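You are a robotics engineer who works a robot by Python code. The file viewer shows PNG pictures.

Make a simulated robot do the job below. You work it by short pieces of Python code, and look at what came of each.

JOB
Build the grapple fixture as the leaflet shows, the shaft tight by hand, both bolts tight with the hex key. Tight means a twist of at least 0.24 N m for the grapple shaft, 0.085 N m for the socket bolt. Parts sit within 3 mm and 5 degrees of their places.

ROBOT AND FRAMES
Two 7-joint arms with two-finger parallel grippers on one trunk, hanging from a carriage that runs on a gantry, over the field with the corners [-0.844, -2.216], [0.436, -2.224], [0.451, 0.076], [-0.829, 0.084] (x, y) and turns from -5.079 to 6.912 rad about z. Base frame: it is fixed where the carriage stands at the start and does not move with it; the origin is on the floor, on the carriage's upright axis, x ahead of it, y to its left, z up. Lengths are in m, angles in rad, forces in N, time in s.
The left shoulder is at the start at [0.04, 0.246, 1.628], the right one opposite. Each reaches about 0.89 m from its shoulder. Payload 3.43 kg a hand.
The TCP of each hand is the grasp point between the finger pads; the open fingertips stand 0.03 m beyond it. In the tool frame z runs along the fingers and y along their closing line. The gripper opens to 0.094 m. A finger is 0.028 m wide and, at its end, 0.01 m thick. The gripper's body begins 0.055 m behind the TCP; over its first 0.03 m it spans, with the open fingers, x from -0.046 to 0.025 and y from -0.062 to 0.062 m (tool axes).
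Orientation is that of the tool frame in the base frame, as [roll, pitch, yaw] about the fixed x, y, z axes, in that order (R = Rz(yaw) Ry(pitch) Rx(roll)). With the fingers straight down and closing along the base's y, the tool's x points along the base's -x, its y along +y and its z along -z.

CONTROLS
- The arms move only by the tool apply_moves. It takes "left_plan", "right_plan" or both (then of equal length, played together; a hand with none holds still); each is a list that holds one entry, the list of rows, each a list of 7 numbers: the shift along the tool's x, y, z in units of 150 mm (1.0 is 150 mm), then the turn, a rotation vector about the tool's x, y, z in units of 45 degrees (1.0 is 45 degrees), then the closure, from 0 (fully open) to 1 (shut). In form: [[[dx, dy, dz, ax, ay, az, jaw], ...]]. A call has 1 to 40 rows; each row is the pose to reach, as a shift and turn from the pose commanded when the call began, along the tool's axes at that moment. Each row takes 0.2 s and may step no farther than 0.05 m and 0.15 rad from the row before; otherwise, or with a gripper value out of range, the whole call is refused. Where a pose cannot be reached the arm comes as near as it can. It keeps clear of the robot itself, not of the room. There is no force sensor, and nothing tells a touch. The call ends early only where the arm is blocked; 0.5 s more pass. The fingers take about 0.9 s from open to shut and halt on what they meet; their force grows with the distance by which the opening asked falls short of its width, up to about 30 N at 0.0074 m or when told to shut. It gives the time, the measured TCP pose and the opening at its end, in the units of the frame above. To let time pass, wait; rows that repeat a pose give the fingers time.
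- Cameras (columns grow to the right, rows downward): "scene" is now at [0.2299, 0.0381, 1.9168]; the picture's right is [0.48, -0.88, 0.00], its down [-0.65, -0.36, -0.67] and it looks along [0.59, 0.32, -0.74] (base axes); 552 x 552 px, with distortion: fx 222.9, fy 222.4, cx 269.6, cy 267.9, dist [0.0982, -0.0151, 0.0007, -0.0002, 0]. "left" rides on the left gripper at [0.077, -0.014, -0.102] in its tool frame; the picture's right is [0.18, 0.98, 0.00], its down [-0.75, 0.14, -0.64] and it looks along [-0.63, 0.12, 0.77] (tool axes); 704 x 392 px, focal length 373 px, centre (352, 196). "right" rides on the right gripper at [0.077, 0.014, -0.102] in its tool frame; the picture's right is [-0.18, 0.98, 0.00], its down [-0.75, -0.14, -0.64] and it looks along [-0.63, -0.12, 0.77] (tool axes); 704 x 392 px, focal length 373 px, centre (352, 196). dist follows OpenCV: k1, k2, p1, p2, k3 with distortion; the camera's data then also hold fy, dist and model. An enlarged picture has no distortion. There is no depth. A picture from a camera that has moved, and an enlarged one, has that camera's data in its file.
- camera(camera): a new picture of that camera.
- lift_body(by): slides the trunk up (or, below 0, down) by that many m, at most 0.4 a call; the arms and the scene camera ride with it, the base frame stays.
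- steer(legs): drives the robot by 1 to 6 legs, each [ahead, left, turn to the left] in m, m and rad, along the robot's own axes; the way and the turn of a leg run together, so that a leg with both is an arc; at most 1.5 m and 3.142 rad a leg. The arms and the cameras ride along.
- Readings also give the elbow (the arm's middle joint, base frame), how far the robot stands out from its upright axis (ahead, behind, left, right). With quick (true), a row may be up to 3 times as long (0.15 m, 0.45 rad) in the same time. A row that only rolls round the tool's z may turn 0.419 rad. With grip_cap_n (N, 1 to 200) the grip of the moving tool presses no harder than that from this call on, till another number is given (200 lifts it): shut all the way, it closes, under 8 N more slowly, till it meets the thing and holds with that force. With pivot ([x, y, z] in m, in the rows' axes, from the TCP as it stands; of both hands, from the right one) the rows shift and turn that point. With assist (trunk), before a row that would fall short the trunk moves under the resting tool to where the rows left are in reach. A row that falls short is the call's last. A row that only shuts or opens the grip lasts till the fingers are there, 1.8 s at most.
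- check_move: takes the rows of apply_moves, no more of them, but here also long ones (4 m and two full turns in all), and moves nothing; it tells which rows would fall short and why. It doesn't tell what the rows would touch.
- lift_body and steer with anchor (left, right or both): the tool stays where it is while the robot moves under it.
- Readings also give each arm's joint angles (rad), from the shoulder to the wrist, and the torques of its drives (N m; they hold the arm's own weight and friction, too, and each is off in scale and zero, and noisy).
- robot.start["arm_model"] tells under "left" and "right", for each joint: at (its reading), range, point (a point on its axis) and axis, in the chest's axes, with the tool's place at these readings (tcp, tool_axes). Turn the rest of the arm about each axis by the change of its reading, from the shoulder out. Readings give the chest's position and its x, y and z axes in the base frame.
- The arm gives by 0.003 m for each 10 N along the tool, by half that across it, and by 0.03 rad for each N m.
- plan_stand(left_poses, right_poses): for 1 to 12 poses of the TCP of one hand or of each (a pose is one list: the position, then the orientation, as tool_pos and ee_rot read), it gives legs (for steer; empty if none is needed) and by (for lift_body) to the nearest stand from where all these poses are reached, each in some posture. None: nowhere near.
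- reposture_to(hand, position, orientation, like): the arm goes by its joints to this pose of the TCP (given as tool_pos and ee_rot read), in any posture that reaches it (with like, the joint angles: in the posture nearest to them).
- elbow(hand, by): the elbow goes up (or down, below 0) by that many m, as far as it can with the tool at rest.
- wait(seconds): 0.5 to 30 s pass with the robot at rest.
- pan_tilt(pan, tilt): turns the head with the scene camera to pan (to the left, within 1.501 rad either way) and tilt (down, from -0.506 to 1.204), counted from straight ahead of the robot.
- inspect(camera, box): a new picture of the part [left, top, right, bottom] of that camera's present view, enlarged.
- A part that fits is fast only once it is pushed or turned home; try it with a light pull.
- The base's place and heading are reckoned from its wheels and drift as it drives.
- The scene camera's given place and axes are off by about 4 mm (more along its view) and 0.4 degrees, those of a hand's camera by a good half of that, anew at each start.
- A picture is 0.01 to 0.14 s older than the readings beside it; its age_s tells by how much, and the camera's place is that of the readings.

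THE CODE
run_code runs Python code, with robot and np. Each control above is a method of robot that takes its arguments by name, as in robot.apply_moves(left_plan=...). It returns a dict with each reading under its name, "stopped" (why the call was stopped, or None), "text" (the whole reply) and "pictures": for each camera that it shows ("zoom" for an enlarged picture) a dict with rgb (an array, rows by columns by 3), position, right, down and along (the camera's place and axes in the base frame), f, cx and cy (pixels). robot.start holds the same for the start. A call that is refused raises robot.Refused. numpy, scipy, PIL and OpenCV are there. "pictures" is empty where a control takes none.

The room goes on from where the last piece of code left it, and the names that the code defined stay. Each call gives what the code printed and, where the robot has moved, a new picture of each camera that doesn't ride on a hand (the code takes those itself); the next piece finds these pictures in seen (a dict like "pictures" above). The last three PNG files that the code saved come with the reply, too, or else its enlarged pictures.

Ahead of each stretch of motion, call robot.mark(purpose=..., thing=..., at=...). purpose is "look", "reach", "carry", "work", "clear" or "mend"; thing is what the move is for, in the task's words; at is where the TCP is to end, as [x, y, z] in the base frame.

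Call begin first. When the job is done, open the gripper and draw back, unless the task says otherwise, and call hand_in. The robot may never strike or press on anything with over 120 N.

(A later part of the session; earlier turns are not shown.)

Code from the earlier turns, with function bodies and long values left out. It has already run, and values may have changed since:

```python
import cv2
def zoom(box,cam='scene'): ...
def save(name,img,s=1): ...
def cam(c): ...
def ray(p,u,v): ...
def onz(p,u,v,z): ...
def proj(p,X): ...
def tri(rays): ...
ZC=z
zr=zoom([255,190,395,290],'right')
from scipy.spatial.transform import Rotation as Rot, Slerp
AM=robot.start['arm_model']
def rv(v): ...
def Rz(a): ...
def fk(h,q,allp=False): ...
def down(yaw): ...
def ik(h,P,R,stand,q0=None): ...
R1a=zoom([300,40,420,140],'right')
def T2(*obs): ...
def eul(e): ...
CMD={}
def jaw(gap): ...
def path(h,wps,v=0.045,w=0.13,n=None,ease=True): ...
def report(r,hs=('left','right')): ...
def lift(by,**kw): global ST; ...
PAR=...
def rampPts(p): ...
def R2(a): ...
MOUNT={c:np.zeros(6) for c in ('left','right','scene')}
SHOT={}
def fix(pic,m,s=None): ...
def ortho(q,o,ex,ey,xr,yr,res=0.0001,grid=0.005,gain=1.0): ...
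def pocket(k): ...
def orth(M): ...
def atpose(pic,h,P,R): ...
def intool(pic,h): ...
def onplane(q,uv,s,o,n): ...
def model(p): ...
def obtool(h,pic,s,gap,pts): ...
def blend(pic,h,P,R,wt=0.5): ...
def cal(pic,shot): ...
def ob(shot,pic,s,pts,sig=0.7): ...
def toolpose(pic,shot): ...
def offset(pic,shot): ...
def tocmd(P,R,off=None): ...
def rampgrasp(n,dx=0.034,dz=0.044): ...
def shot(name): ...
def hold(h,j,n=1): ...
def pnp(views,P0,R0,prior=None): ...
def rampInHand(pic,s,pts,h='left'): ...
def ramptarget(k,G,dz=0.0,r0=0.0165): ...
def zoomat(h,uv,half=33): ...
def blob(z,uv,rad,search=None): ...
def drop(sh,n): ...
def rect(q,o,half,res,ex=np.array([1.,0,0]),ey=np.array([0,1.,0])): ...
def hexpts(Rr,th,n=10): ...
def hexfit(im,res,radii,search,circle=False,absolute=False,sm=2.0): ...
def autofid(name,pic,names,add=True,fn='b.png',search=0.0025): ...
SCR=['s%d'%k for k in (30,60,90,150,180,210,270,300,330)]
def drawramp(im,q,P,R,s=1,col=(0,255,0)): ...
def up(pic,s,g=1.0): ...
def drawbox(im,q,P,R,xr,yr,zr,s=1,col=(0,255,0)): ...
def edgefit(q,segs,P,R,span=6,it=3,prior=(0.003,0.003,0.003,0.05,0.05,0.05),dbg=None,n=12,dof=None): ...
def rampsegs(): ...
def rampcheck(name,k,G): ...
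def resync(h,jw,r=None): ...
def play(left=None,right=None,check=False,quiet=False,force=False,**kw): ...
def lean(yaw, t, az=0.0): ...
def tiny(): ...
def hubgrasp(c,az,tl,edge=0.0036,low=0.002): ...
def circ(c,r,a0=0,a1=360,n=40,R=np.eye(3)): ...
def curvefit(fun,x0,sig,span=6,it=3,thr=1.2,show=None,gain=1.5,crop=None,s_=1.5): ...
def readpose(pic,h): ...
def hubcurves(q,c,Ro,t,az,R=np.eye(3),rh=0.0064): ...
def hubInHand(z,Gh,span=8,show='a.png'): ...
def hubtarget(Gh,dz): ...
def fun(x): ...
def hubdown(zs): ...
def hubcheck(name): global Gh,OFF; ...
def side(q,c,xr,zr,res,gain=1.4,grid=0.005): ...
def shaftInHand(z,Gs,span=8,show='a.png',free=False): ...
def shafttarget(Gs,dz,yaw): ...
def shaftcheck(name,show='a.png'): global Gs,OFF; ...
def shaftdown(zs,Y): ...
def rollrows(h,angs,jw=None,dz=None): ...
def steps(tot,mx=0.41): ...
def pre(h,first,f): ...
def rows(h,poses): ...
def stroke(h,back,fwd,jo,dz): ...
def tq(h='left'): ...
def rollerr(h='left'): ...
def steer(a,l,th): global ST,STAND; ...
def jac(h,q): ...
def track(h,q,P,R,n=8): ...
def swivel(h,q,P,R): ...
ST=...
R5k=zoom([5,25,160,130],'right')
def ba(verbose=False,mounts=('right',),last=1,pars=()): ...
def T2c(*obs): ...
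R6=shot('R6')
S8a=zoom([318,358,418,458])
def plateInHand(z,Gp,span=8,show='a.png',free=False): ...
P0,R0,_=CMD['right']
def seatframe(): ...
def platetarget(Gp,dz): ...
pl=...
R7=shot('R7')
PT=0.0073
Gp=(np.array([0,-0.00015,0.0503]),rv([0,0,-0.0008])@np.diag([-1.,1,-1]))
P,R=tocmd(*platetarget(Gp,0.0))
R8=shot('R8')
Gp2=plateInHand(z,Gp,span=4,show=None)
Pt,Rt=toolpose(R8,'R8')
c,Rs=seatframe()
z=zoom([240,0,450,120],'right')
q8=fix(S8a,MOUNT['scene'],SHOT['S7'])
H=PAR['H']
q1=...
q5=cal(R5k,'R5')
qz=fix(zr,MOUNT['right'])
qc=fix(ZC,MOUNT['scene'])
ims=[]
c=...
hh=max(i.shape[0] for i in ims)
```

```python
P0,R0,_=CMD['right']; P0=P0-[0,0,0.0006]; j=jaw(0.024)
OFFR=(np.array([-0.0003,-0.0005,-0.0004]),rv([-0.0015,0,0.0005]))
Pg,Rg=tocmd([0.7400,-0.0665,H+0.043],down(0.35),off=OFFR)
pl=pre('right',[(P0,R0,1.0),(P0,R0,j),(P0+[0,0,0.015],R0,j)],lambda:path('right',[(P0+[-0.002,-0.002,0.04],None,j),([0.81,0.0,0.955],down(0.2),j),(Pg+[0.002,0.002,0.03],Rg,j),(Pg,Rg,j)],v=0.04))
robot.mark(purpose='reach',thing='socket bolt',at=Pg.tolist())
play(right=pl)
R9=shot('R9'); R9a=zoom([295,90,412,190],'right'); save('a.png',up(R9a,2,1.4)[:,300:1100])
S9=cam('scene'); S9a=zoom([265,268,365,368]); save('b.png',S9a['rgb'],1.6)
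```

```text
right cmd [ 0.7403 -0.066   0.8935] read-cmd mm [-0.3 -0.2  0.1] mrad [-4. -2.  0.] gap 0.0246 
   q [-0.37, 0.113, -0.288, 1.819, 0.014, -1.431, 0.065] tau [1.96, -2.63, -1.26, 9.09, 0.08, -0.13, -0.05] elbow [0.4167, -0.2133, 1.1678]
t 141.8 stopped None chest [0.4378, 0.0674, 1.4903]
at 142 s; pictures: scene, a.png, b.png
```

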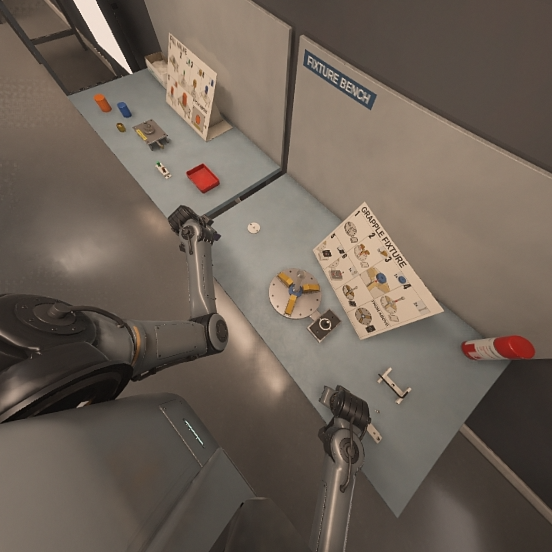

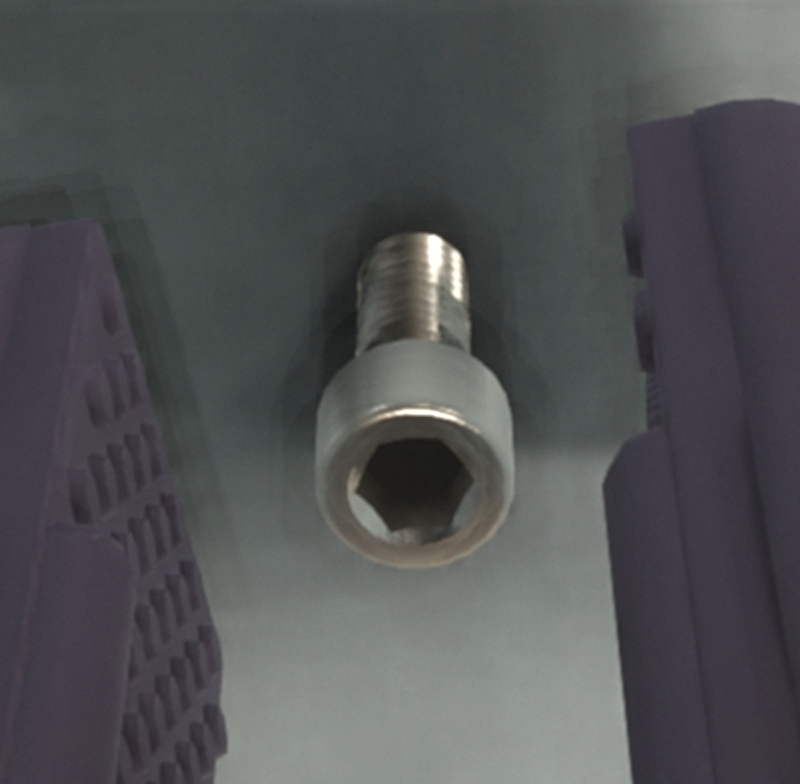

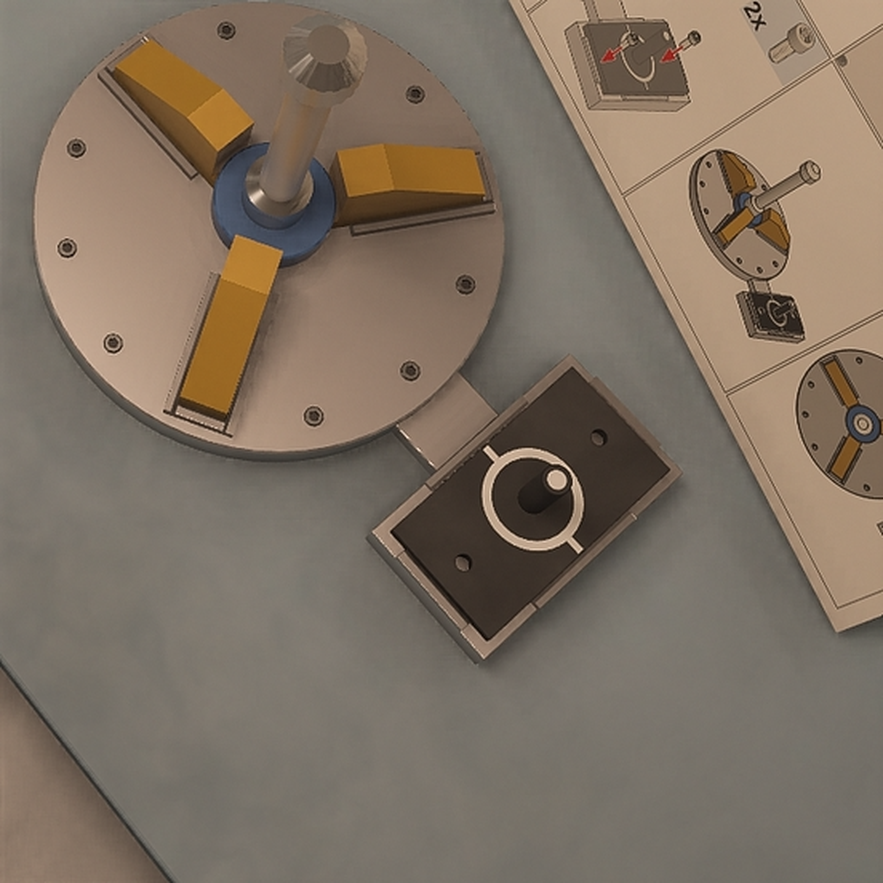

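```python
BL=np.array([0.022,0.006,0.0024])   # length, head height, tip radius
def axR(ax):
    ex=np.array([1.,0,0]); ex=ex-ax*(ex@ax); ex/=np.linalg.norm(ex); return np.c_[ex,np.cross(ax,ex),ax]
def boltInHand(z,T0,span=10,show='a.png',free=False,sz=0.002,tilt=0.002,held=False,h='right',tip=True):
    q=intool(z,h)
    def fun(x):
        T=x[:3]; ax=np.array([x[3],x[4],-1.]); ax/=np.linalg.norm(ax); R=axR(ax)   # ax points from the tip up to the head
        c=[(q,circ(T-ax*0.0003,0.00485,150 if held else 110,210 if held else 250,20,R)),(q,circ(T-ax*x[6],0.005,-45 if held else -65,45 if held else 65,20,R))]
        if tip: c.append((q,circ(T-ax*x[5],x[7],-45,45,10,R)))
        d=T-q['position']; e=np.cross(d,ax); e/=np.linalg.norm(e)
        if not held: c+=[(q,np.linspace(T-ax*0.001,T-ax*0.005,6)+s*e*0.005) for s in (-1,1)]
        if tip: c+=[(q,np.linspace(T-ax*0.016,T-ax*0.019,6)+s*e*0.003) for s in (-1,1)]
        return c
    x=curvefit(fun,np.r_[T0,0,0,BL],[.003,.003,sz,tilt,tilt]+([.002,.0003,.0001] if free else [1e-6]*3),span=span,it=4,show=show,s_=1.5,gain=1.4,crop=[(200,0,520,392)])
    if free: BL[:]=x[5:]
    ax=np.array([x[3],x[4],-1.]); ax/=np.linalg.norm(ax)
    print('bolt top',(x[:3]*1000).round(2),'tip',((x[:3]-ax*BL[0])*1000).round(2),BL.round(4)); return x[:3],x[:3]-ax*BL[0]
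qt=intool(R9a,'right'); T0=onplane(qt,(716,490),2,[0,0,0.0215],[0,0,1]); print(T0,onplane(qt,(715,233),2,[0,0,0.043],[0,0,1]))
Gb=boltInHand(R9a,T0,free=True,sz=0.0006)
ob('S9',S9a,1.6,dict(s30=(76,148),s60=(66,247),s90=(113,343),s150=(314,415),s180=(409,370),s210=(465,284),s270=(415,93),s330=(226,30)))
ba(mounts=()); q=cal(S9a,'S9'); c,Rs=seatframe()
def fun(x):
    R=Rs@R2(x[3]); o=c+Rs@x[:3]; T=lambda a:o+np.array(a)@R.T
    return [(q,circ(o,0.0222,0,350,36)),(q,circ(o,0.018,30,330,30)),(q,circ(T([0,0,0.0445]),0.0041,0,340,18)),(q,circ(T([0.042,0,0]),0.0034,0,340,12)),(q,circ(T([-0.042,0,0]),0.0034,0,340,12)),(q,T(np.linspace([-0.05,-0.03,0],[0.05,-0.03,0],20))),(q,T(np.linspace([0.056,-0.025,0],[0.056,0.025,0],10)))]
print((curvefit(fun,[0,0,0.007,0],[.002,.002,.002,.02],span=2.5)*1000).round(2))
```

```text
[0.00047782 0.0002278  0.0215    ] [0.00282044 0.0007507  0.043     ]
n 69 med px 0.25
bolt top [-0.82 -0.05 23.92] tip [-8.300e-01 -4.000e-02  4.535e+01] [0.0214 0.0057 0.0025]
n 129 med px 0.24
[ 0.09 -0.72  6.5   1.52]
at 142 s; pictures: a.png
```

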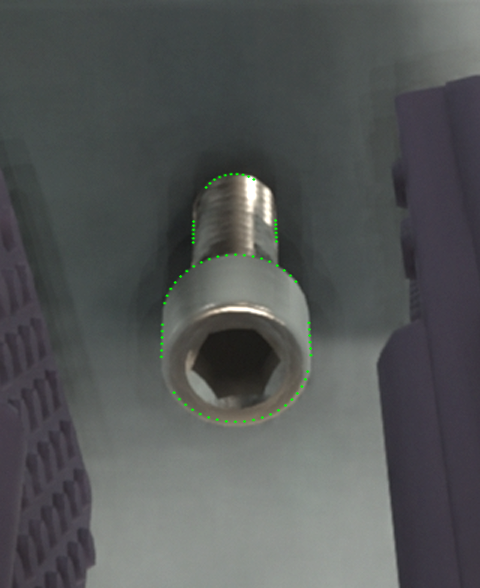

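```python
play(right=hold('right',1.0),grip_cap_n=12)
z=zoom([295,90,412,190],'right'); R10a=z
Gb=boltInHand(z,np.array([0.0003,0,0.022]),span=6,sz=0.0005,tilt=0.03,held=True)
```

```text
right cmd [ 0.7403 -0.066   0.8935] read-cmd mm [-0.4 -0.3  0. ] mrad [-3. -1. -4.] gap 0.0093 
   q [-0.37, 0.113, -0.288, 1.819, 0.014, -1.431, 0.065] tau [2.31, -3.17, -0.88, 8.93, 0.0, -0.07, -0.11] elbow [0.4167, -0.2133, 1.1678]
t 143.1 stopped None chest [0.4377, 0.0674, 1.4903]
n 45 med px 0.22
bolt top [-1.08 -0.35 23.63] tip [-1.02 -0.09 45.07] [0.0214 0.0057 0.0025]
at 143 s; pictures: scene, a.png
```

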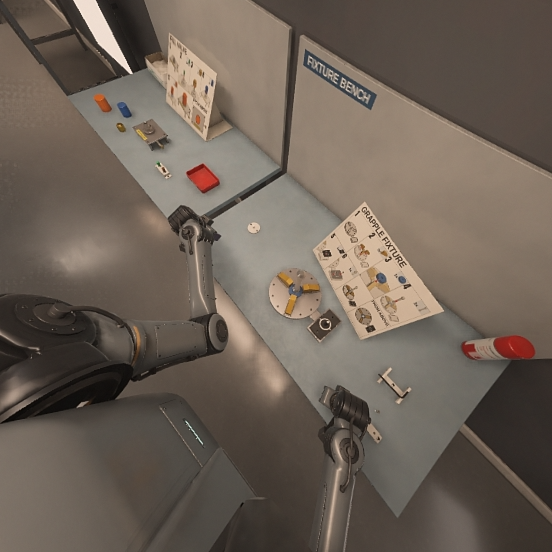

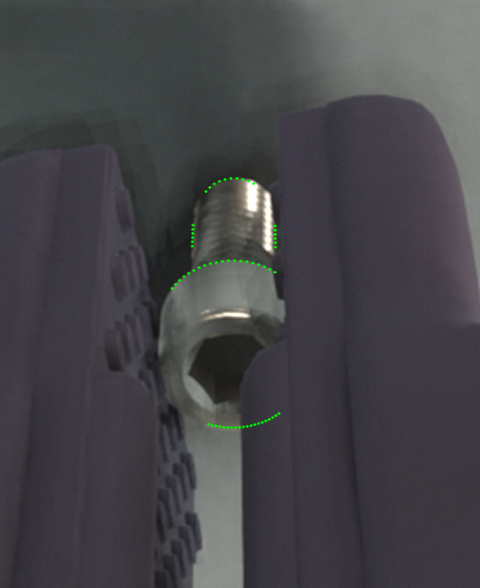

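```python
def alongray(X,z,h='right'):
    o=intool(R9a,h)['position']; return o+(X-o)*(z-o[2])/(X[2]-o[2])
tipH=alongray(Gb[1],0.0440); topH=alongray(Gb[0],0.0226); print(tipH*1000,topH*1000)
PT=0.0062
def holepos(n): return model(PAR)[n]*[1,1,0]+[0,0,PAR['H']+0.020+PT]
def bolttarget(hp,tipH,dz,yaw):
    R=down(yaw); return hp+[0,0,dz]-R@tipH,R
YB=0.6
P,R=tocmd(*bolttarget(holepos('hN'),tipH,0.004,YB),off=OFFR); P0,R0,_=CMD['right']
pl=path('right',[(P0+[0.002,0.003,0.025],None,None),([0.80,0.02,0.945],down(0.47),None),(P+[-0.005,-0.008,0.015],R,None),(P,R,None)],v=0.04)
robot.mark(purpose='carry',thing='socket bolt',at=(P-[0,0,0.014]).tolist())
play(right=pl)
def ringfit(q,x0,span=5,show=None,arcs=((0,350),)):
    c,Rs=seatframe()
    def fun(x):
        R=Rs@R2(x[3]); o=c+Rs@x[:3]
        return [(q,circ(o,r,a0,a1,int((a1-a0)/6)+2)) for r in (0.0222,0.018) for a0,a1 in arcs]
    return curvefit(fun,x0,[.002,.002,.002,1e-6],span=span,show=show)
R11=shot('R11'); autofid('R11',R11,SCR,fn=None); ba(True); OFF=offset(R11,'R11')
z=zoom([295,70,412,170],'right'); R11a=z; q=cal(z,'R11')
im=up(z,2,1.7)
for u in proj(q,circ(holepos('hN'),0.0034,0,350,36))*2: cv2.circle(im,(int(u[0]),int(u[1])),1,(0,255,0),-1)
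save('a.png',im[:,350:1050]); save('b.png',R11['rgb'],1.4)
```

```text
[-4.27882059e-01  1.30254453e-02  4.40000000e+01] [-0.40481045 -0.23367134 22.6       ]
right cmd [0.8654 0.1122 0.9247] read-cmd mm [-1.5  0.2 -1. ] mrad [-5.  4.  0.] gap 0.0093 
   q [0.169, -0.101, -0.539, 1.321, -0.024, -1.525, 0.093] tau [11.04, -9.07, -1.08, 9.14, 0.03, -0.01, -0.09] elbow [0.5819, -0.1118, 1.1644]
t 145.1 stopped None chest [0.4377, 0.0673, 1.4903]
s150 0.95 [-0.3   1.15  2.3 ] | s180 0.94 [-0.2   1.15  2.3 ] | s210 0.17 [1.55 0.5  2.4 ] | s270 0.11 [-1.35  2.5   2.4 ] | s300 0.11 [-1.1 -2.5  2.2] | s330 0.2 [-1.5  1.2  2.2] | 
{'right': array([-1. , -3.1,  1.4, -0.2, -0.9,  1.7])} {'R6': array([ 0.8, -1.1,  0.3, -0.5, -0.3,  0. ]), 'R7': array([ 0.8, -0.6,  0. , -0.4, -0.5, -0.1]), 'R8': array([ 0.7, -0.6, -0.4, -0.5, -0.1, -0.1])} rms 0.54
true-cmd [-1.1 -1.1 -1.3] [-3.1  1.9 -1.4]
at 145 s; pictures: scene, a.png, b.png
```

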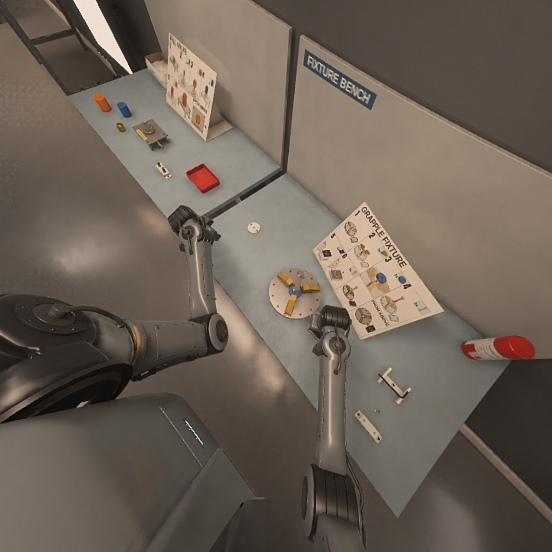

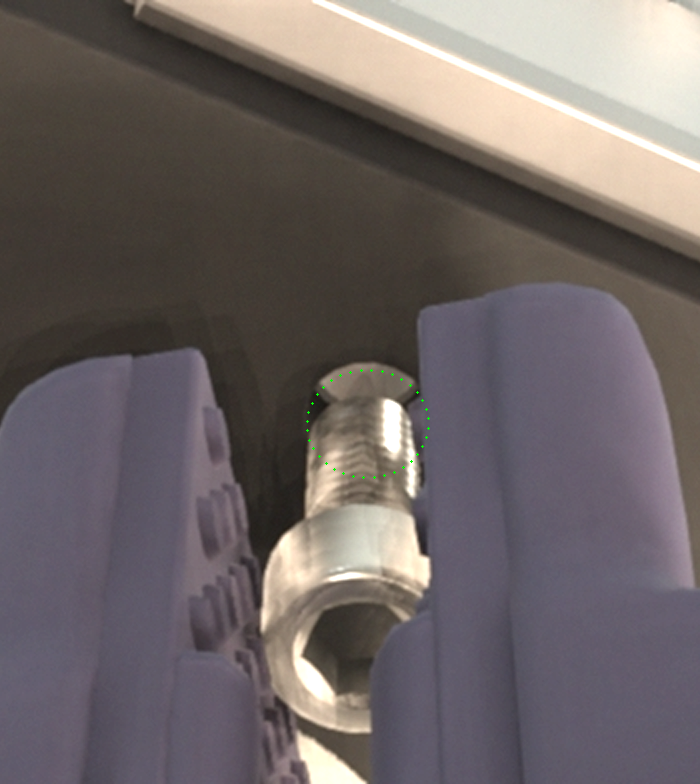

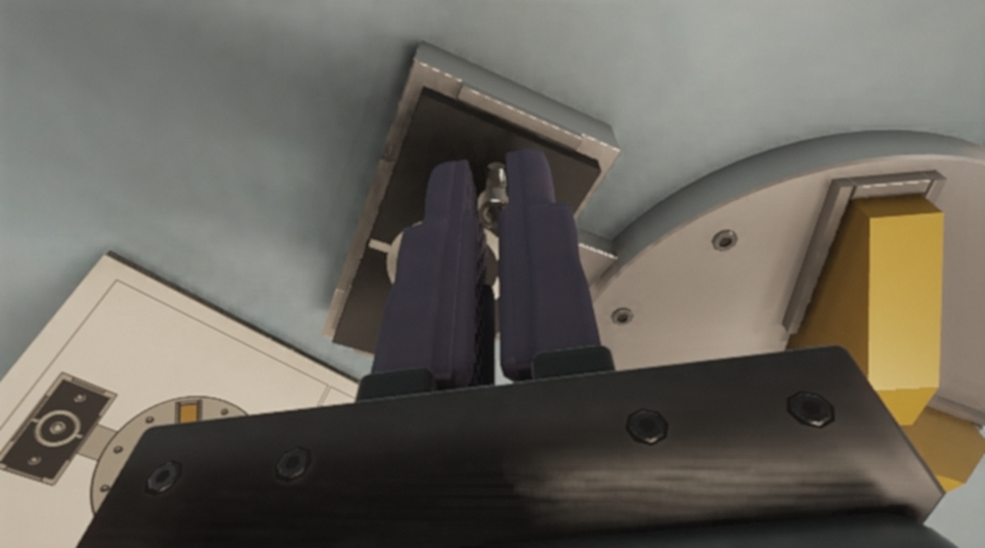

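```python
hp=holepos('hN')+[-0.0001,-0.0001,0]
def boltdown(zs): return [tocmd(*bolttarget(hp,tipH,z,YB))+(1.0,) for z in zs]
play(right=boltdown([0.002,0.0,-0.003,-0.006,-0.009]))
def boltcheck(name,names=('s150','s180'),crop=(350,1050),show=True):
    global OFF
    pic=shot(name); autofid(name,pic,list(names),fn=None); ba(mounts=()); OFF=offset(pic,name)
    z=zoom([295,70,412,170],'right'); Pt,Rt=toolpose(pic,name)
    print('tip rel hole',((Pt+Rt@tipH-hp)*1000).round(2))
    im=up(z,2,1.7)
    for u in proj(intool(z,'right'),np.vstack([circ(topH+[0,0,0.0057],0.005,-60,60,12),circ(topH+[0,0,0.0003],0.00485,140,220,10)]))*2: cv2.circle(im,(int(u[0]),int(u[1])),1,(0,255,0),-1)
    if show: save('a.png',im[250:,crop[0]:crop[1]])
    return z
z=boltcheck('R12')
```

```text
right cmd [0.8661 0.1128 0.9126] read-cmd mm [-2.1  0.1 -0.1] mrad [ 0. -2. -3.] gap 0.0093 
   q [0.175, -0.105, -0.538, 1.283, -0.024, -1.482, 0.091] tau [11.99, -9.02, -0.37, 9.48, 0.12, 0.16, -0.15] elbow [0.5849, -0.1111, 1.1659]
t 146.6 stopped None chest [0.4376, 0.0674, 1.4903]
s150 0.96 [-1.45  1.25  2.3 ] | s180 0.95 [-1.5   1.35  2.3 ] | 
true-cmd [-0.6 -1.  -0.6] [-0.2  0.7 -2.1]
tip rel hole [ 0.54  0.27 -8.31]
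at 147 s; pictures: scene, a.png
```

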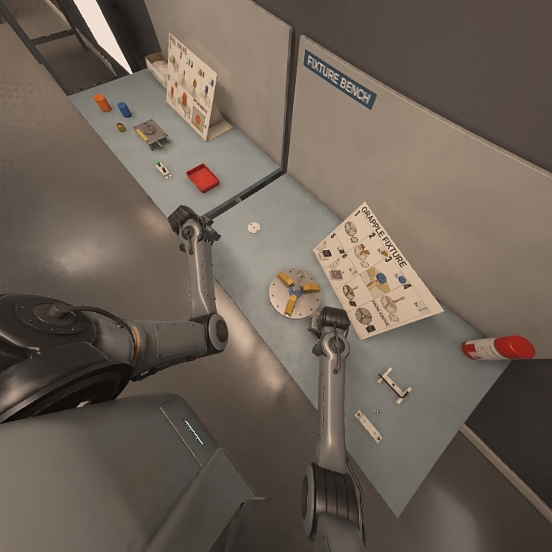

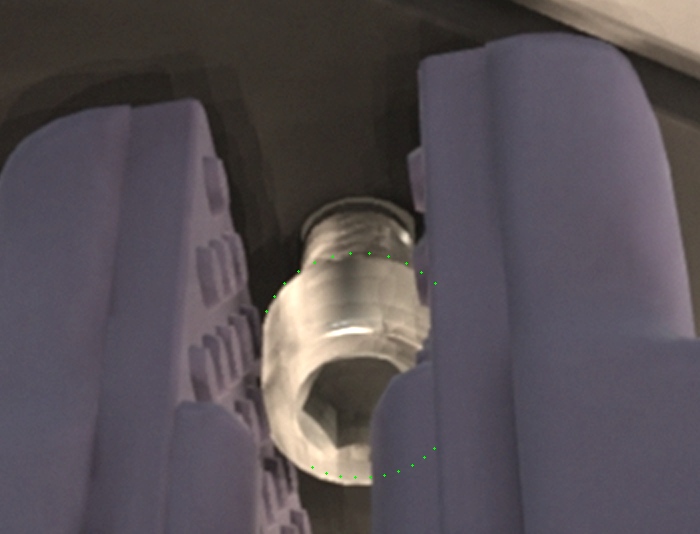

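```python
play(right=boltdown([-0.0095,-0.0115,-0.013]))
z=boltcheck('R13')
```

```text
right cmd [0.8656 0.1126 0.9079] read-cmd mm [-1.5  0.6  2.5] mrad [ 6. -4. -4.] gap 0.0093 
   q [0.175, -0.105, -0.538, 1.276, -0.024, -1.473, 0.093] tau [10.41, -8.63, -0.67, 6.62, 0.11, 0.58, -0.09] elbow [0.5847, -0.1097, 1.1615]
t 147.3 stopped None chest [0.4377, 0.0672, 1.4905]
s150 0.97 [-1.6  -0.15  2.3 ] | s180 0.94 [-2.05  0.05  2.3 ] | 
true-cmd [-0.3 -0.6  2.2] [ 2.1 -1.5 -2.8]
tip rel hole [  0.38   0.46 -10.24]
at 147 s; pictures: scene, a.png
```

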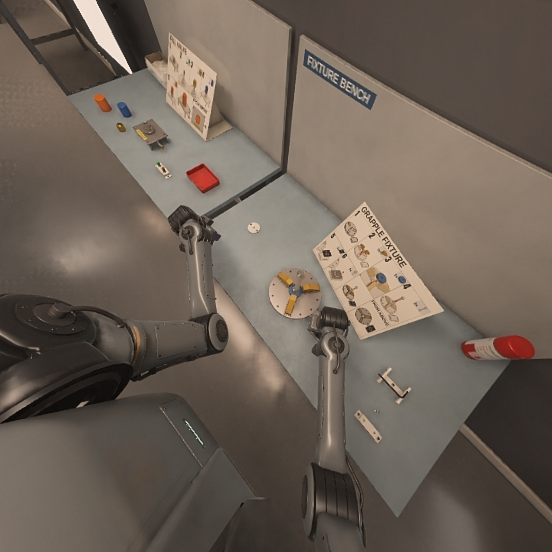

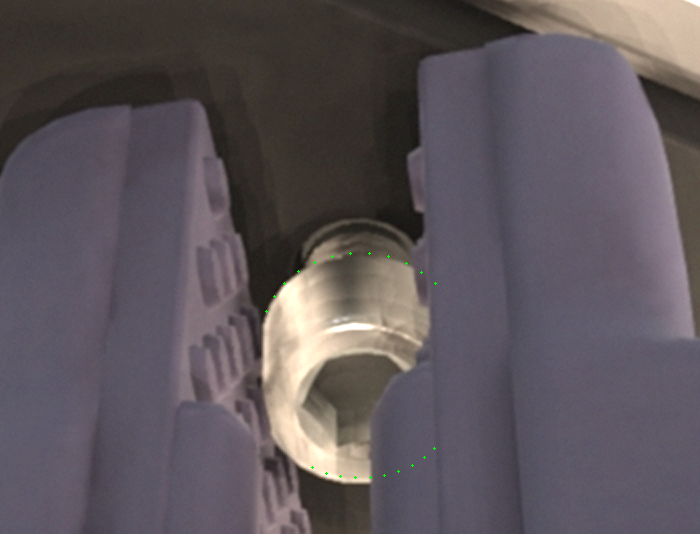

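```python
P0,R0,_=CMD['right']; P1=P0+[-0.0001,-0.0002,0.0014]
robot.mark(purpose='work',thing='socket bolt',at=P1.tolist())
play(right=pre('right',[(P1,R0,1.0)],lambda:rollrows('right',steps(2.7,0.35),1.0,0.0003)))
z=boltcheck('R14',SCR)
```

```text
right cmd [0.8655 0.1124 0.909 ] read-cmd mm [-1.   0.8  0.8] mrad [-2. -0. -5.] gap 0.0092 
   q [0.168, -0.162, -0.571, 1.243, 0.445, -1.463, 2.368] tau [10.67, -9.79, -1.17, 7.57, -0.02, 0.12, -0.13] elbow [0.5796, -0.0904, 1.1672]
t 149.7 stopped None chest [0.4377, 0.0674, 1.4899]

true-cmd [-1.2  0.7 -0.2] [-1.4  0.4 -2.6]
tip rel hole [ -1.2    0.84 -11.51]
at 150 s; pictures: scene, a.png
```

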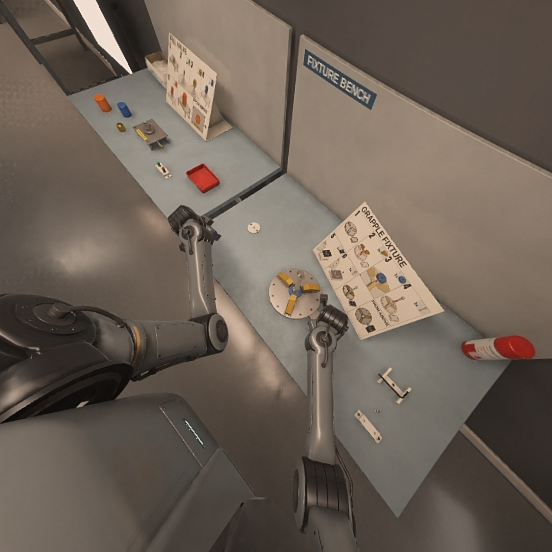

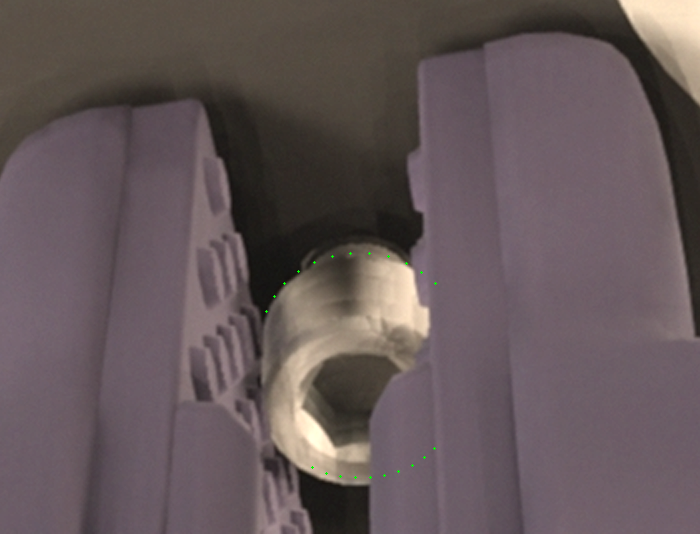

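```python
R14=cam('right'); z=zoomat('right',(352,145),33)
def enh(z,s,lo=0,hi=140,gm=0.7): return (np.clip((cv2.resize(np.ascontiguousarray(z['rgb']),None,fx=s,fy=s,interpolation=cv2.INTER_CUBIC).astype(float)-lo)/(hi-lo),0,1)**gm*255).astype(np.uint8)
save('a.png',np.hstack([enh(z,2,hi=230)[100:700,500:900],enh(R10a,2,hi=230)[100:700,500:900]])); save('b.png',R14['rgb'],1.4)
```

```text
at 150 s; pictures: a.png, b.png
```

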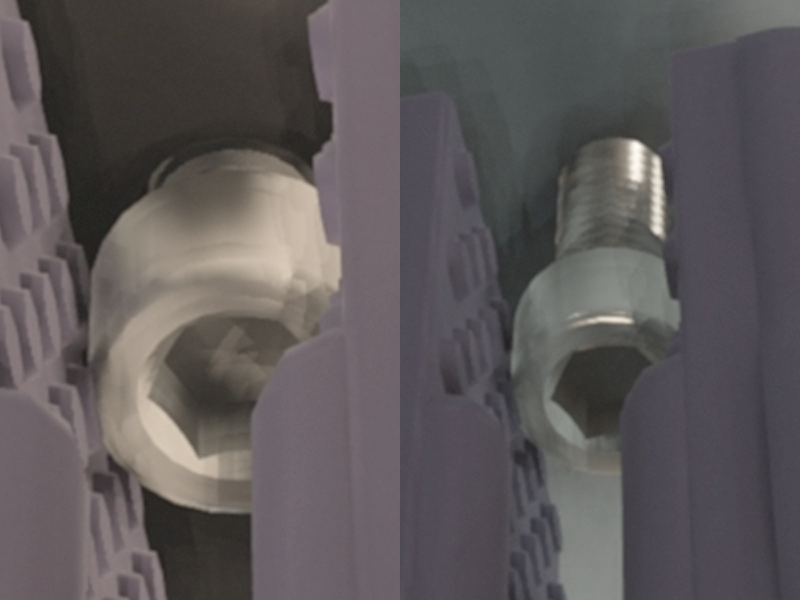

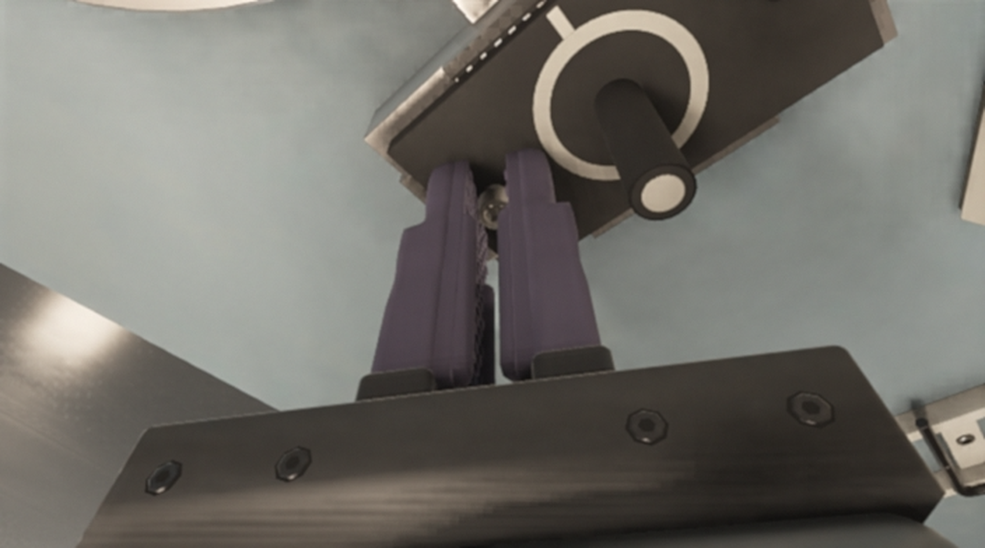

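```python
def plateInTool(h,span=7,arcs=None):
    """plate's top-face frame in the tool frame, from ring and post dot, starting from the commanded pose"""
    P,R,_=CMD[h]; c,Rs=seatframe(); c0=R.T@(c+[0,0,PT]-P+[0.0005,0.0005,0.0007]); R0=R.T@Rs
    pic=cam(h); q=intool(pic,h); u=proj(q,np.array([c0,c0+R0@[0,0,0.0445]])); lo=u.min(0)-[75,70]; hi=u.max(0)+[75,40]
    z=zoom([max(lo[0],0),max(lo[1],0),min(hi[0],704),min(hi[1],392)],h); q=intool(z,h)
    def fun(x):
        Rr=rv(x[3:6])@R0; o=x[:3]
        return [(q,circ(o,0.0222,0,355,72,Rr)),(q,circ(o,0.018,0,355,72,Rr)),(q,circ(o+Rr@[0,0,0.0445],0.0041,0,345,24,Rr))]
    x=curvefit(fun,np.r_[c0,0,0,0],[.002,.002,.002,.003,.003,.0001],span=span,it=4,thr=12,show='b.png',s_=1)
    return x[:3],rv(x[3:6])@R0
def boltHeight(h,sgn,held=True):
    o,Rr=plateInTool(h); hc=o+Rr@[sgn*0.042,0,0]; z=zoomat(h,proj(intool(cam(h),h),hc+Rr@[0,0,0.007])[0]); q=intool(z,h); ax=Rr[:,2]; Ra=axR(ax)
    def fun(x):
        T=hc+ax*(0.0057+x[0])+[0,x[1],0]
        return [(q,circ(T-ax*0.0003,0.00485,150,200,20,Ra)),(q,circ(T-ax*0.0057,0.005,-60 if not held else 10,55,20,Ra))]
    best=None
    x=curvefit(fun,[HB,0],[.003,.001],span=14,it=4,thr=3,show='a.png',s_=1.3,crop=[(200,0,520,392)])
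    print('hole in tool',(hc*1000).round(2),'head above plate',(x*1000).round(2)); return x[0]
HB=0.005; HB=boltHeight('right',-1)
pl=stroke('right',5.1,5.3,jaw(0.017),0.0010)
play(right=pl,grip_cap_n=6)
HB=boltHeight('right',-1)
```

```text
n 147 med px 0.23
n 28 med px 0.37
hole in tool [-0.48 -0.24 32.51] head above plate [ 4.61 -0.12]
right cmd [0.8655 0.1124 0.908 ] read-cmd mm [-1.4 -0.8  0.7] mrad [-3.  4. -5.] gap 0.0092 
   q [0.168, -0.162, -0.564, 1.237, 0.421, -1.463, 2.585] tau [11.68, -9.56, -1.75, 8.77, -0.06, 0.07, -0.07] elbow [0.5787, -0.09, 1.1665]
t 158.1 stopped None chest [0.4376, 0.0671, 1.4902]
n 128 med px 0.25
n 31 med px 0.55
hole in tool [ 0.5   0.07 30.82] head above plate [ 3.76 -0.42]
at 158 s; pictures: scene, b.png, a.png
```

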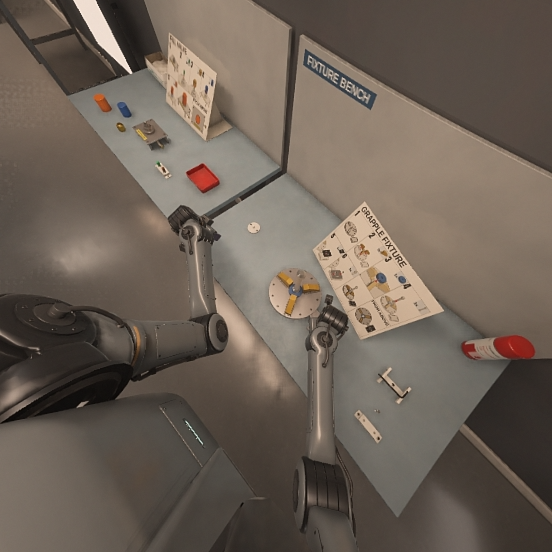

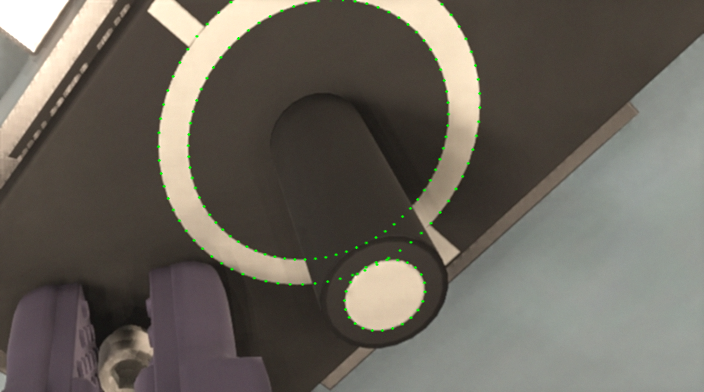

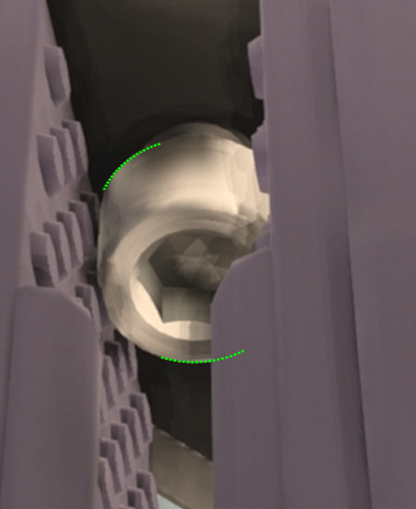

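```python
def stroke2(h,back,fwd,jo,up_,dz):
    a=hold(h,jo)
    a=pre(h,a,lambda:rollrows(h,steps(-back),jo,-up_))
    a=pre(h,a,lambda:hold(h,1.0))
    return pre(h,a,lambda:rollrows(h,steps(fwd),1.0,dz))
for k,u in enumerate((0.0012,0.0007,0.0007)):
    play(right=stroke2('right',5.3,5.3,jaw(0.017),u,0.0007),grip_cap_n=6,quiet=True)
    print(tq('right'),ST['right_finger_gap'],ST['right_joint angles'])
    HB=HB-0.0008; HB=boltHeight('right',-1)
```

```text
-0.06 0.0089 [0.166, -0.155, -0.571, 1.246, 0.405, -1.459, 2.606]
n 136 med px 0.25
n 30 med px 0.74
hole in tool [-1.03  0.07 30.83] head above plate [ 2.77 -0.51]
-0.04 0.0089 [0.166, -0.164, -0.559, 1.239, 0.424, -1.457, 2.583]
n 134 med px 0.21
n 30 med px 0.5
hole in tool [-0.57  0.05 30.82] head above plate [ 2.43 -0.33]
-0.1 0.0089 [0.162, -0.157, -0.56, 1.25, 0.393, -1.457, 2.609]
n 136 med px 0.23
n 30 med px 0.28
hole in tool [-0.8  -0.14 30.95] head above plate [ 0.94 -0.23]
at 183 s; pictures: scene, b.png, a.png
```

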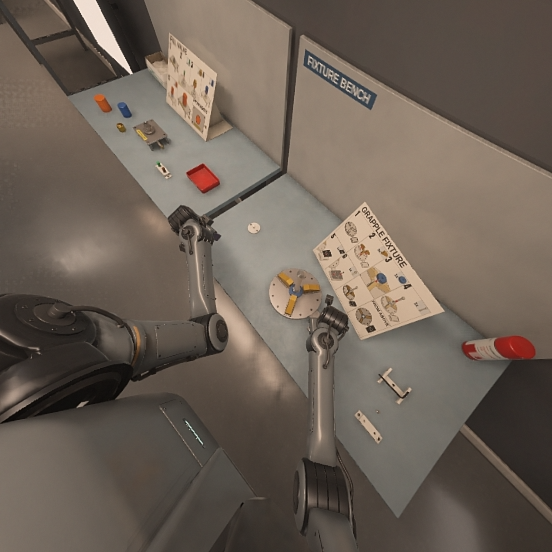

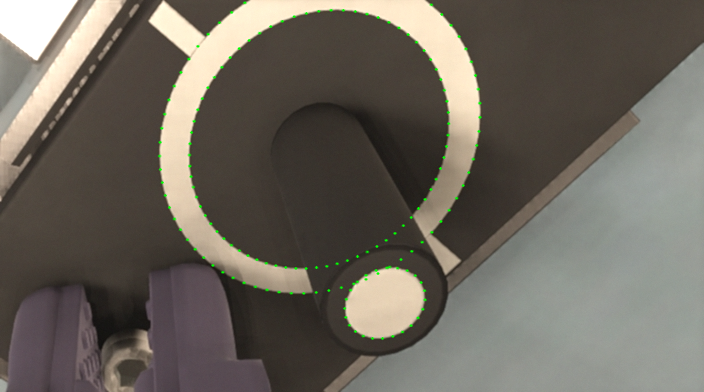

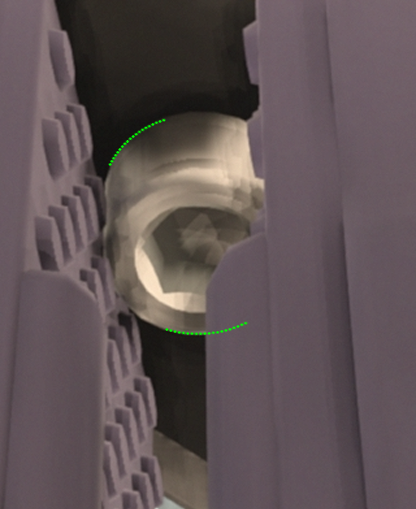

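```python
def backhalf(h,back,jo,up_):
    a=hold(h,jo); a=pre(h,a,lambda:rollrows(h,steps(-back),jo,-up_)); return pre(h,a,lambda:hold(h,1.0))
def lightstroke(sgn,ang=5.3):
    global HB
    play(right=backhalf('right',ang,jaw(0.017),0.0008),grip_cap_n=4,quiet=True); za=zoomat('right',(352,146))
    play(right=rollrows('right',steps(ang),1.0,0.0007),quiet=True); zb=zoomat('right',(352,146))
    print(tq('right'),ST['right_finger_gap'],ST['right_joint angles'])
    HB=boltHeight('right',sgn); tiny()
    save('a.png',np.hstack([enh(z,2,hi=230)[200:700,520:880] for z in (za,zb)]))
HB=0.0005; lightstroke(-1)
```

```text
-0.09 0.0089 [0.164, -0.15, -0.567, 1.25, 0.372, -1.461, 2.634]
n 133 med px 0.24
n 20 med px 0.13
hole in tool [-0.08 -0.16 31.03] head above plate [ 0.18 -0.18]
at 192 s; pictures: scene, b.png, t.png, a.png
```

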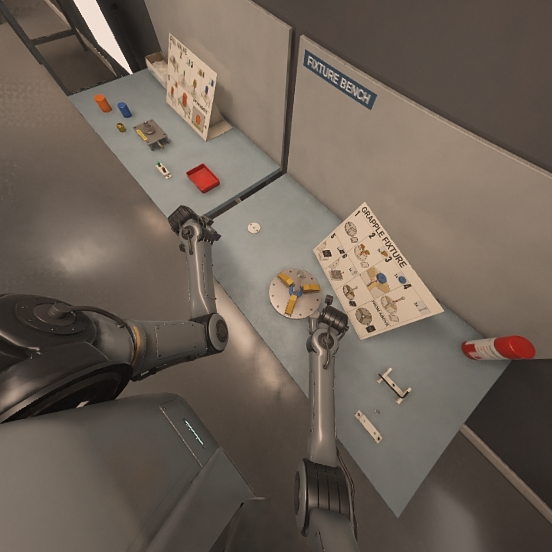

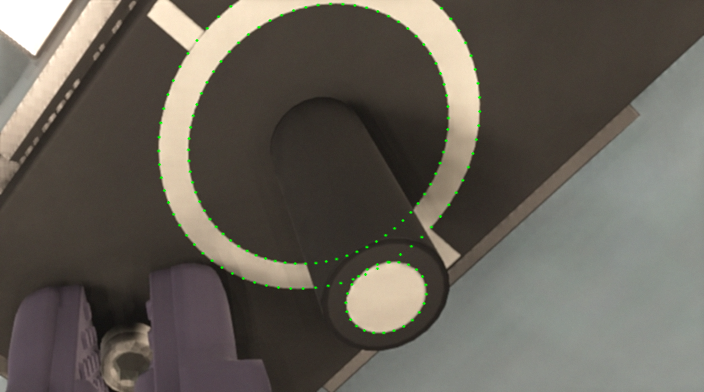

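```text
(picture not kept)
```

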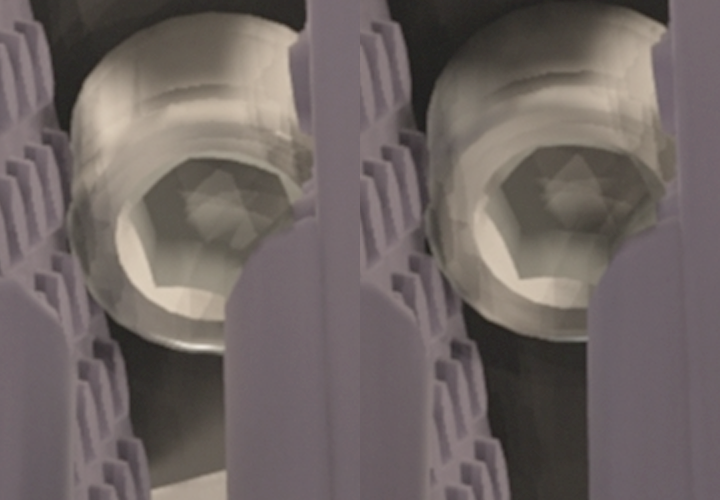

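```python
P0,R0,_=CMD['right']; j=jaw(0.018); j2=jaw(0.024)
y0=Rot.from_matrix(R0@down(0).T).as_rotvec()[2]; print(y0)
Pg,Rg=tocmd([0.8395,-0.1880,H+0.043],down(-0.15),off=(np.array([-0.0003,-0.0005,0.0002]),OFFR[1]))
pl=pre('right',[(P0,R0,j),(P0+[0,0,0.012],R0,j)],lambda:path('right',[(P0+[-0.008,-0.025,0.04],down(y0+0.3),j),([0.84,-0.04,0.96],down(-1.1),j2),(Pg+[0,0.006,0.032],down(-0.22),j2),(Pg,Rg,j2)],v=0.04,w=0.14))
robot.mark(purpose='reach',thing='socket bolt',at=Pg.tolist())
play(right=pl)
R15=shot('R15'); R15a=zoom([295,90,412,190],'right'); R15b=zoom([200,130,560,290],'right')
qt=intool(R15a,'right')
Gb=boltInHand(R15a,np.array([0,0,0.0226]),span=22,sz=0.0003)
S10=cam('scene'); S10a=zoom([278,278,370,370]); save('b.png',up(S10a,2,1.5)[300:800,300:900])
```

```text
-2.29786237647303
right cmd [ 0.8398 -0.1875  0.8929] read-cmd mm [-1.6 -0.7 -0.4] mrad [-5.  2.  1.] gap 0.0251 
   q [-0.127, 0.061, 0.225, 1.581, -0.717, -1.438, 0.764] tau [7.0, 0.28, -0.03, 8.64, 0.07, -0.1, -0.05] elbow [0.4991, -0.1989, 1.1504]
t 197.4 stopped None chest [0.4377, 0.0673, 1.4903]
n 74 med px 0.25
bolt top [ 0.08  0.45 19.98] tip [ 0.06  0.45 41.42] [0.0214 0.0057 0.0025]
at 197 s; pictures: scene, a.png, b.png
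```

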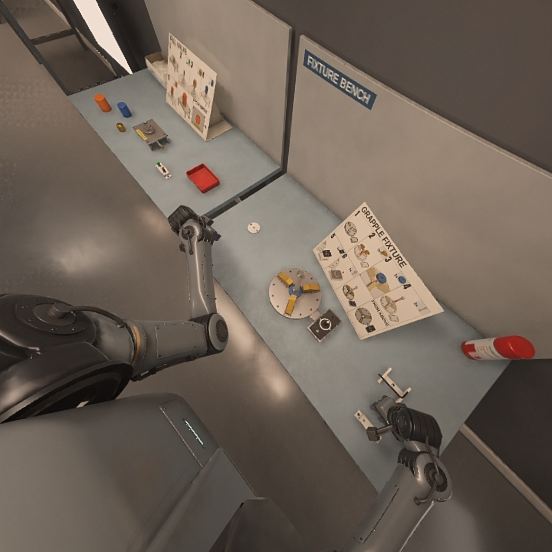

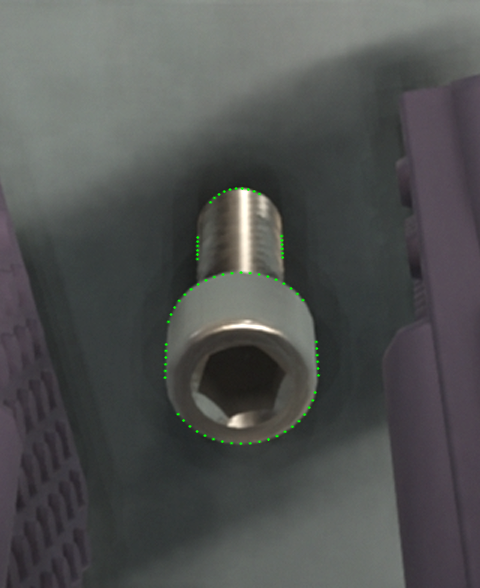

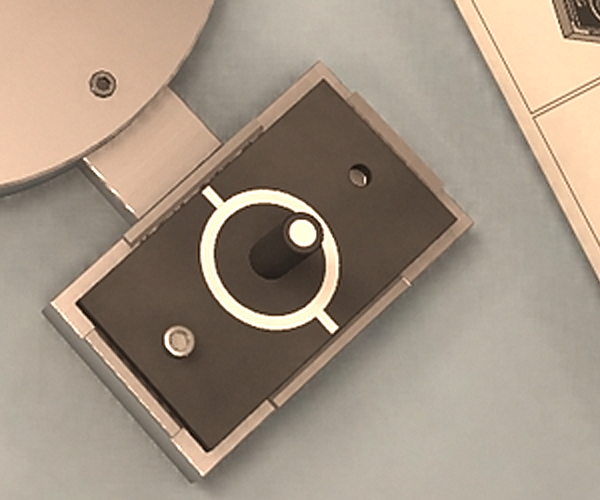

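```python
P0,R0,_=CMD['right']; P1=P0+R0@[-0.0005,0.0004,-0.0012]
play(right=[(P1,R0,jaw(0.02)),(P1,R0,1.0)],grip_cap_n=12)
z=zoom([295,90,412,190],'right'); Gb=boltInHand(z,np.array([0.0,0,0.0223]),span=10,sz=0.0002,tilt=0.03,held=True,show='b.png')
tipH=alongray(Gb[1],0.0437); topH=alongray(Gb[0],0.0223); print(tipH*1000,topH*1000)
hp=holepos('hF'); YB=0.6
P,R=tocmd(*bolttarget(hp,tipH,0.004,YB),off=(np.array([-0.0007,-0.0008,-0.0008]),OFFR[1]))
pl=path('right',[(P1+[0.002,0.004,0.03],None,None),([0.895,-0.07,0.95],down(0.2),None),([0.94,0.06,0.95],down(0.52),None),(P+[0.0,-0.006,0.013],R,None),(P,R,None)],v=0.04)
robot.mark(purpose='carry',thing='socket bolt',at=(P-[0,0,0.014]).tolist())
play(right=pl)
R16=shot('R16'); autofid('R16',R16,SCR,fn=None); ba(mounts=()); OFF=offset(R16,'R16')
z=zoom([295,70,412,170],'right'); q=cal(z,'R16'); im=up(z,2,1.7)
for u in proj(q,circ(hp,0.0036,0,350,36))*2: cv2.circle(im,(int(u[0]),int(u[1])),1,(0,255,0),-1)
save('a.png',im[200:,350:1050]); save('b.png',R16['rgb'],1.4)
```

```text
right cmd [ 0.8404 -0.1872  0.8941] read-cmd mm [-0.6  0.3 -0.1] mrad [-5.  2.  1.] gap 0.009 
   q [-0.126, 0.058, 0.227, 1.585, -0.717, -1.445, 0.764] tau [7.11, 0.74, -0.18, 8.48, 0.02, -0.06, -0.11] elbow [0.5002, -0.1984, 1.1506]
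t 199.0 stopped None chest [0.4377, 0.0674, 1.4903]
n 49 med px 0.2
bolt top [ 0.93  0.04 21.04] tip [ 0.84 -0.55 42.46] [0.0214 0.0057 0.0025]
[ 0.16497525 -0.67897324 43.7       ] [ 0.11954998 -0.10577551 22.3       ]
right cmd [0.9499 0.1129 0.9248] read-cmd mm [-0.5 -0.4  0.4] mrad [-6. -2. -2.] gap 0.009 
   q [0.497, -0.115, -0.456, 0.906, -0.606, -1.368, 0.572] tau [16.29, -8.09, 0.41, 8.67, -0.11, -0.09, -0.05] elbow [0.6843, -0.0993, 1.209]
t 201.7 stopped None chest [0.4378, 0.0673, 1.4903]
s180 0.95 [-1.35  1.15  2.3 ] | s210 0.96 [-1.6  1.1  2.3] | s270 0.19 [-0.25  0.65  2.2 ] | s300 0.32 [-0.8 -1.2  2.2] | 
true-cmd [ 0.4 -0.7 -0.1] [-4.  -1.2 -2.4]
at 202 s; pictures: scene, a.png, b.png
```

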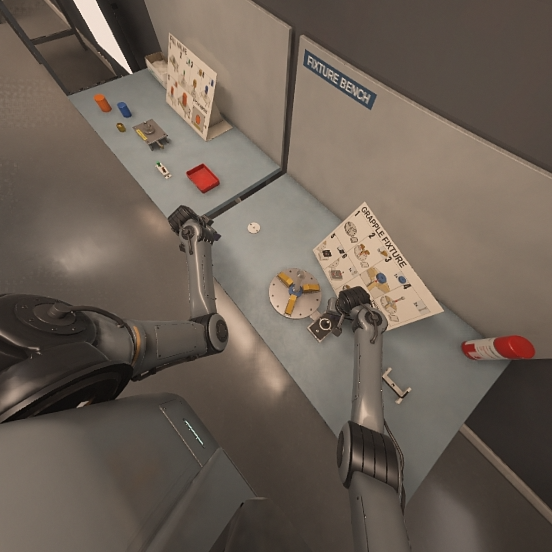

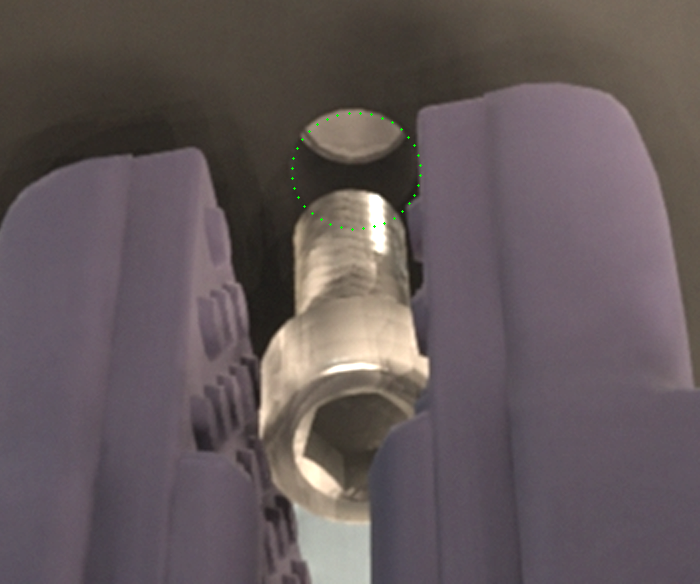

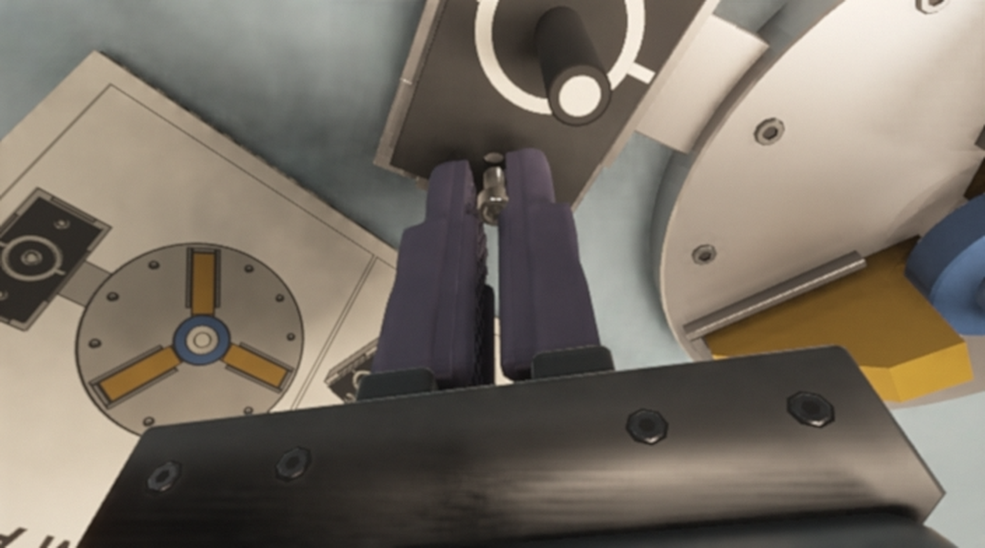

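```python
hp=holepos('hF')+[-0.0001,-0.0002,0]
play(right=boltdown([0.003,0.001,-0.001,-0.004,-0.007,-0.009]))
z=boltcheck('R17',('s180','s210'))
```

```text
right cmd [0.9487 0.1125 0.9111] read-cmd mm [-0.6  0.2 -0.5] mrad [-3.  4.  3.] gap 0.0091 
   q [0.51, -0.113, -0.473, 0.85, -0.585, -1.316, 0.552] tau [16.88, -8.65, 0.31, 8.46, -0.2, -0.24, -0.08] elbow [0.6873, -0.0961, 1.2095]
t 203.2 stopped None chest [0.4378, 0.0674, 1.4903]
s180 0.95 [-0.95  0.95  2.3 ] | s210 0.96 [-1.1   0.95  2.3 ] | 
true-cmd [ 0.3 -1.3 -0.8] [-2.1  1.   0.4]
tip rel hole [-0.21 -0.52 -9.71]
at 203 s; pictures: scene, a.png
```

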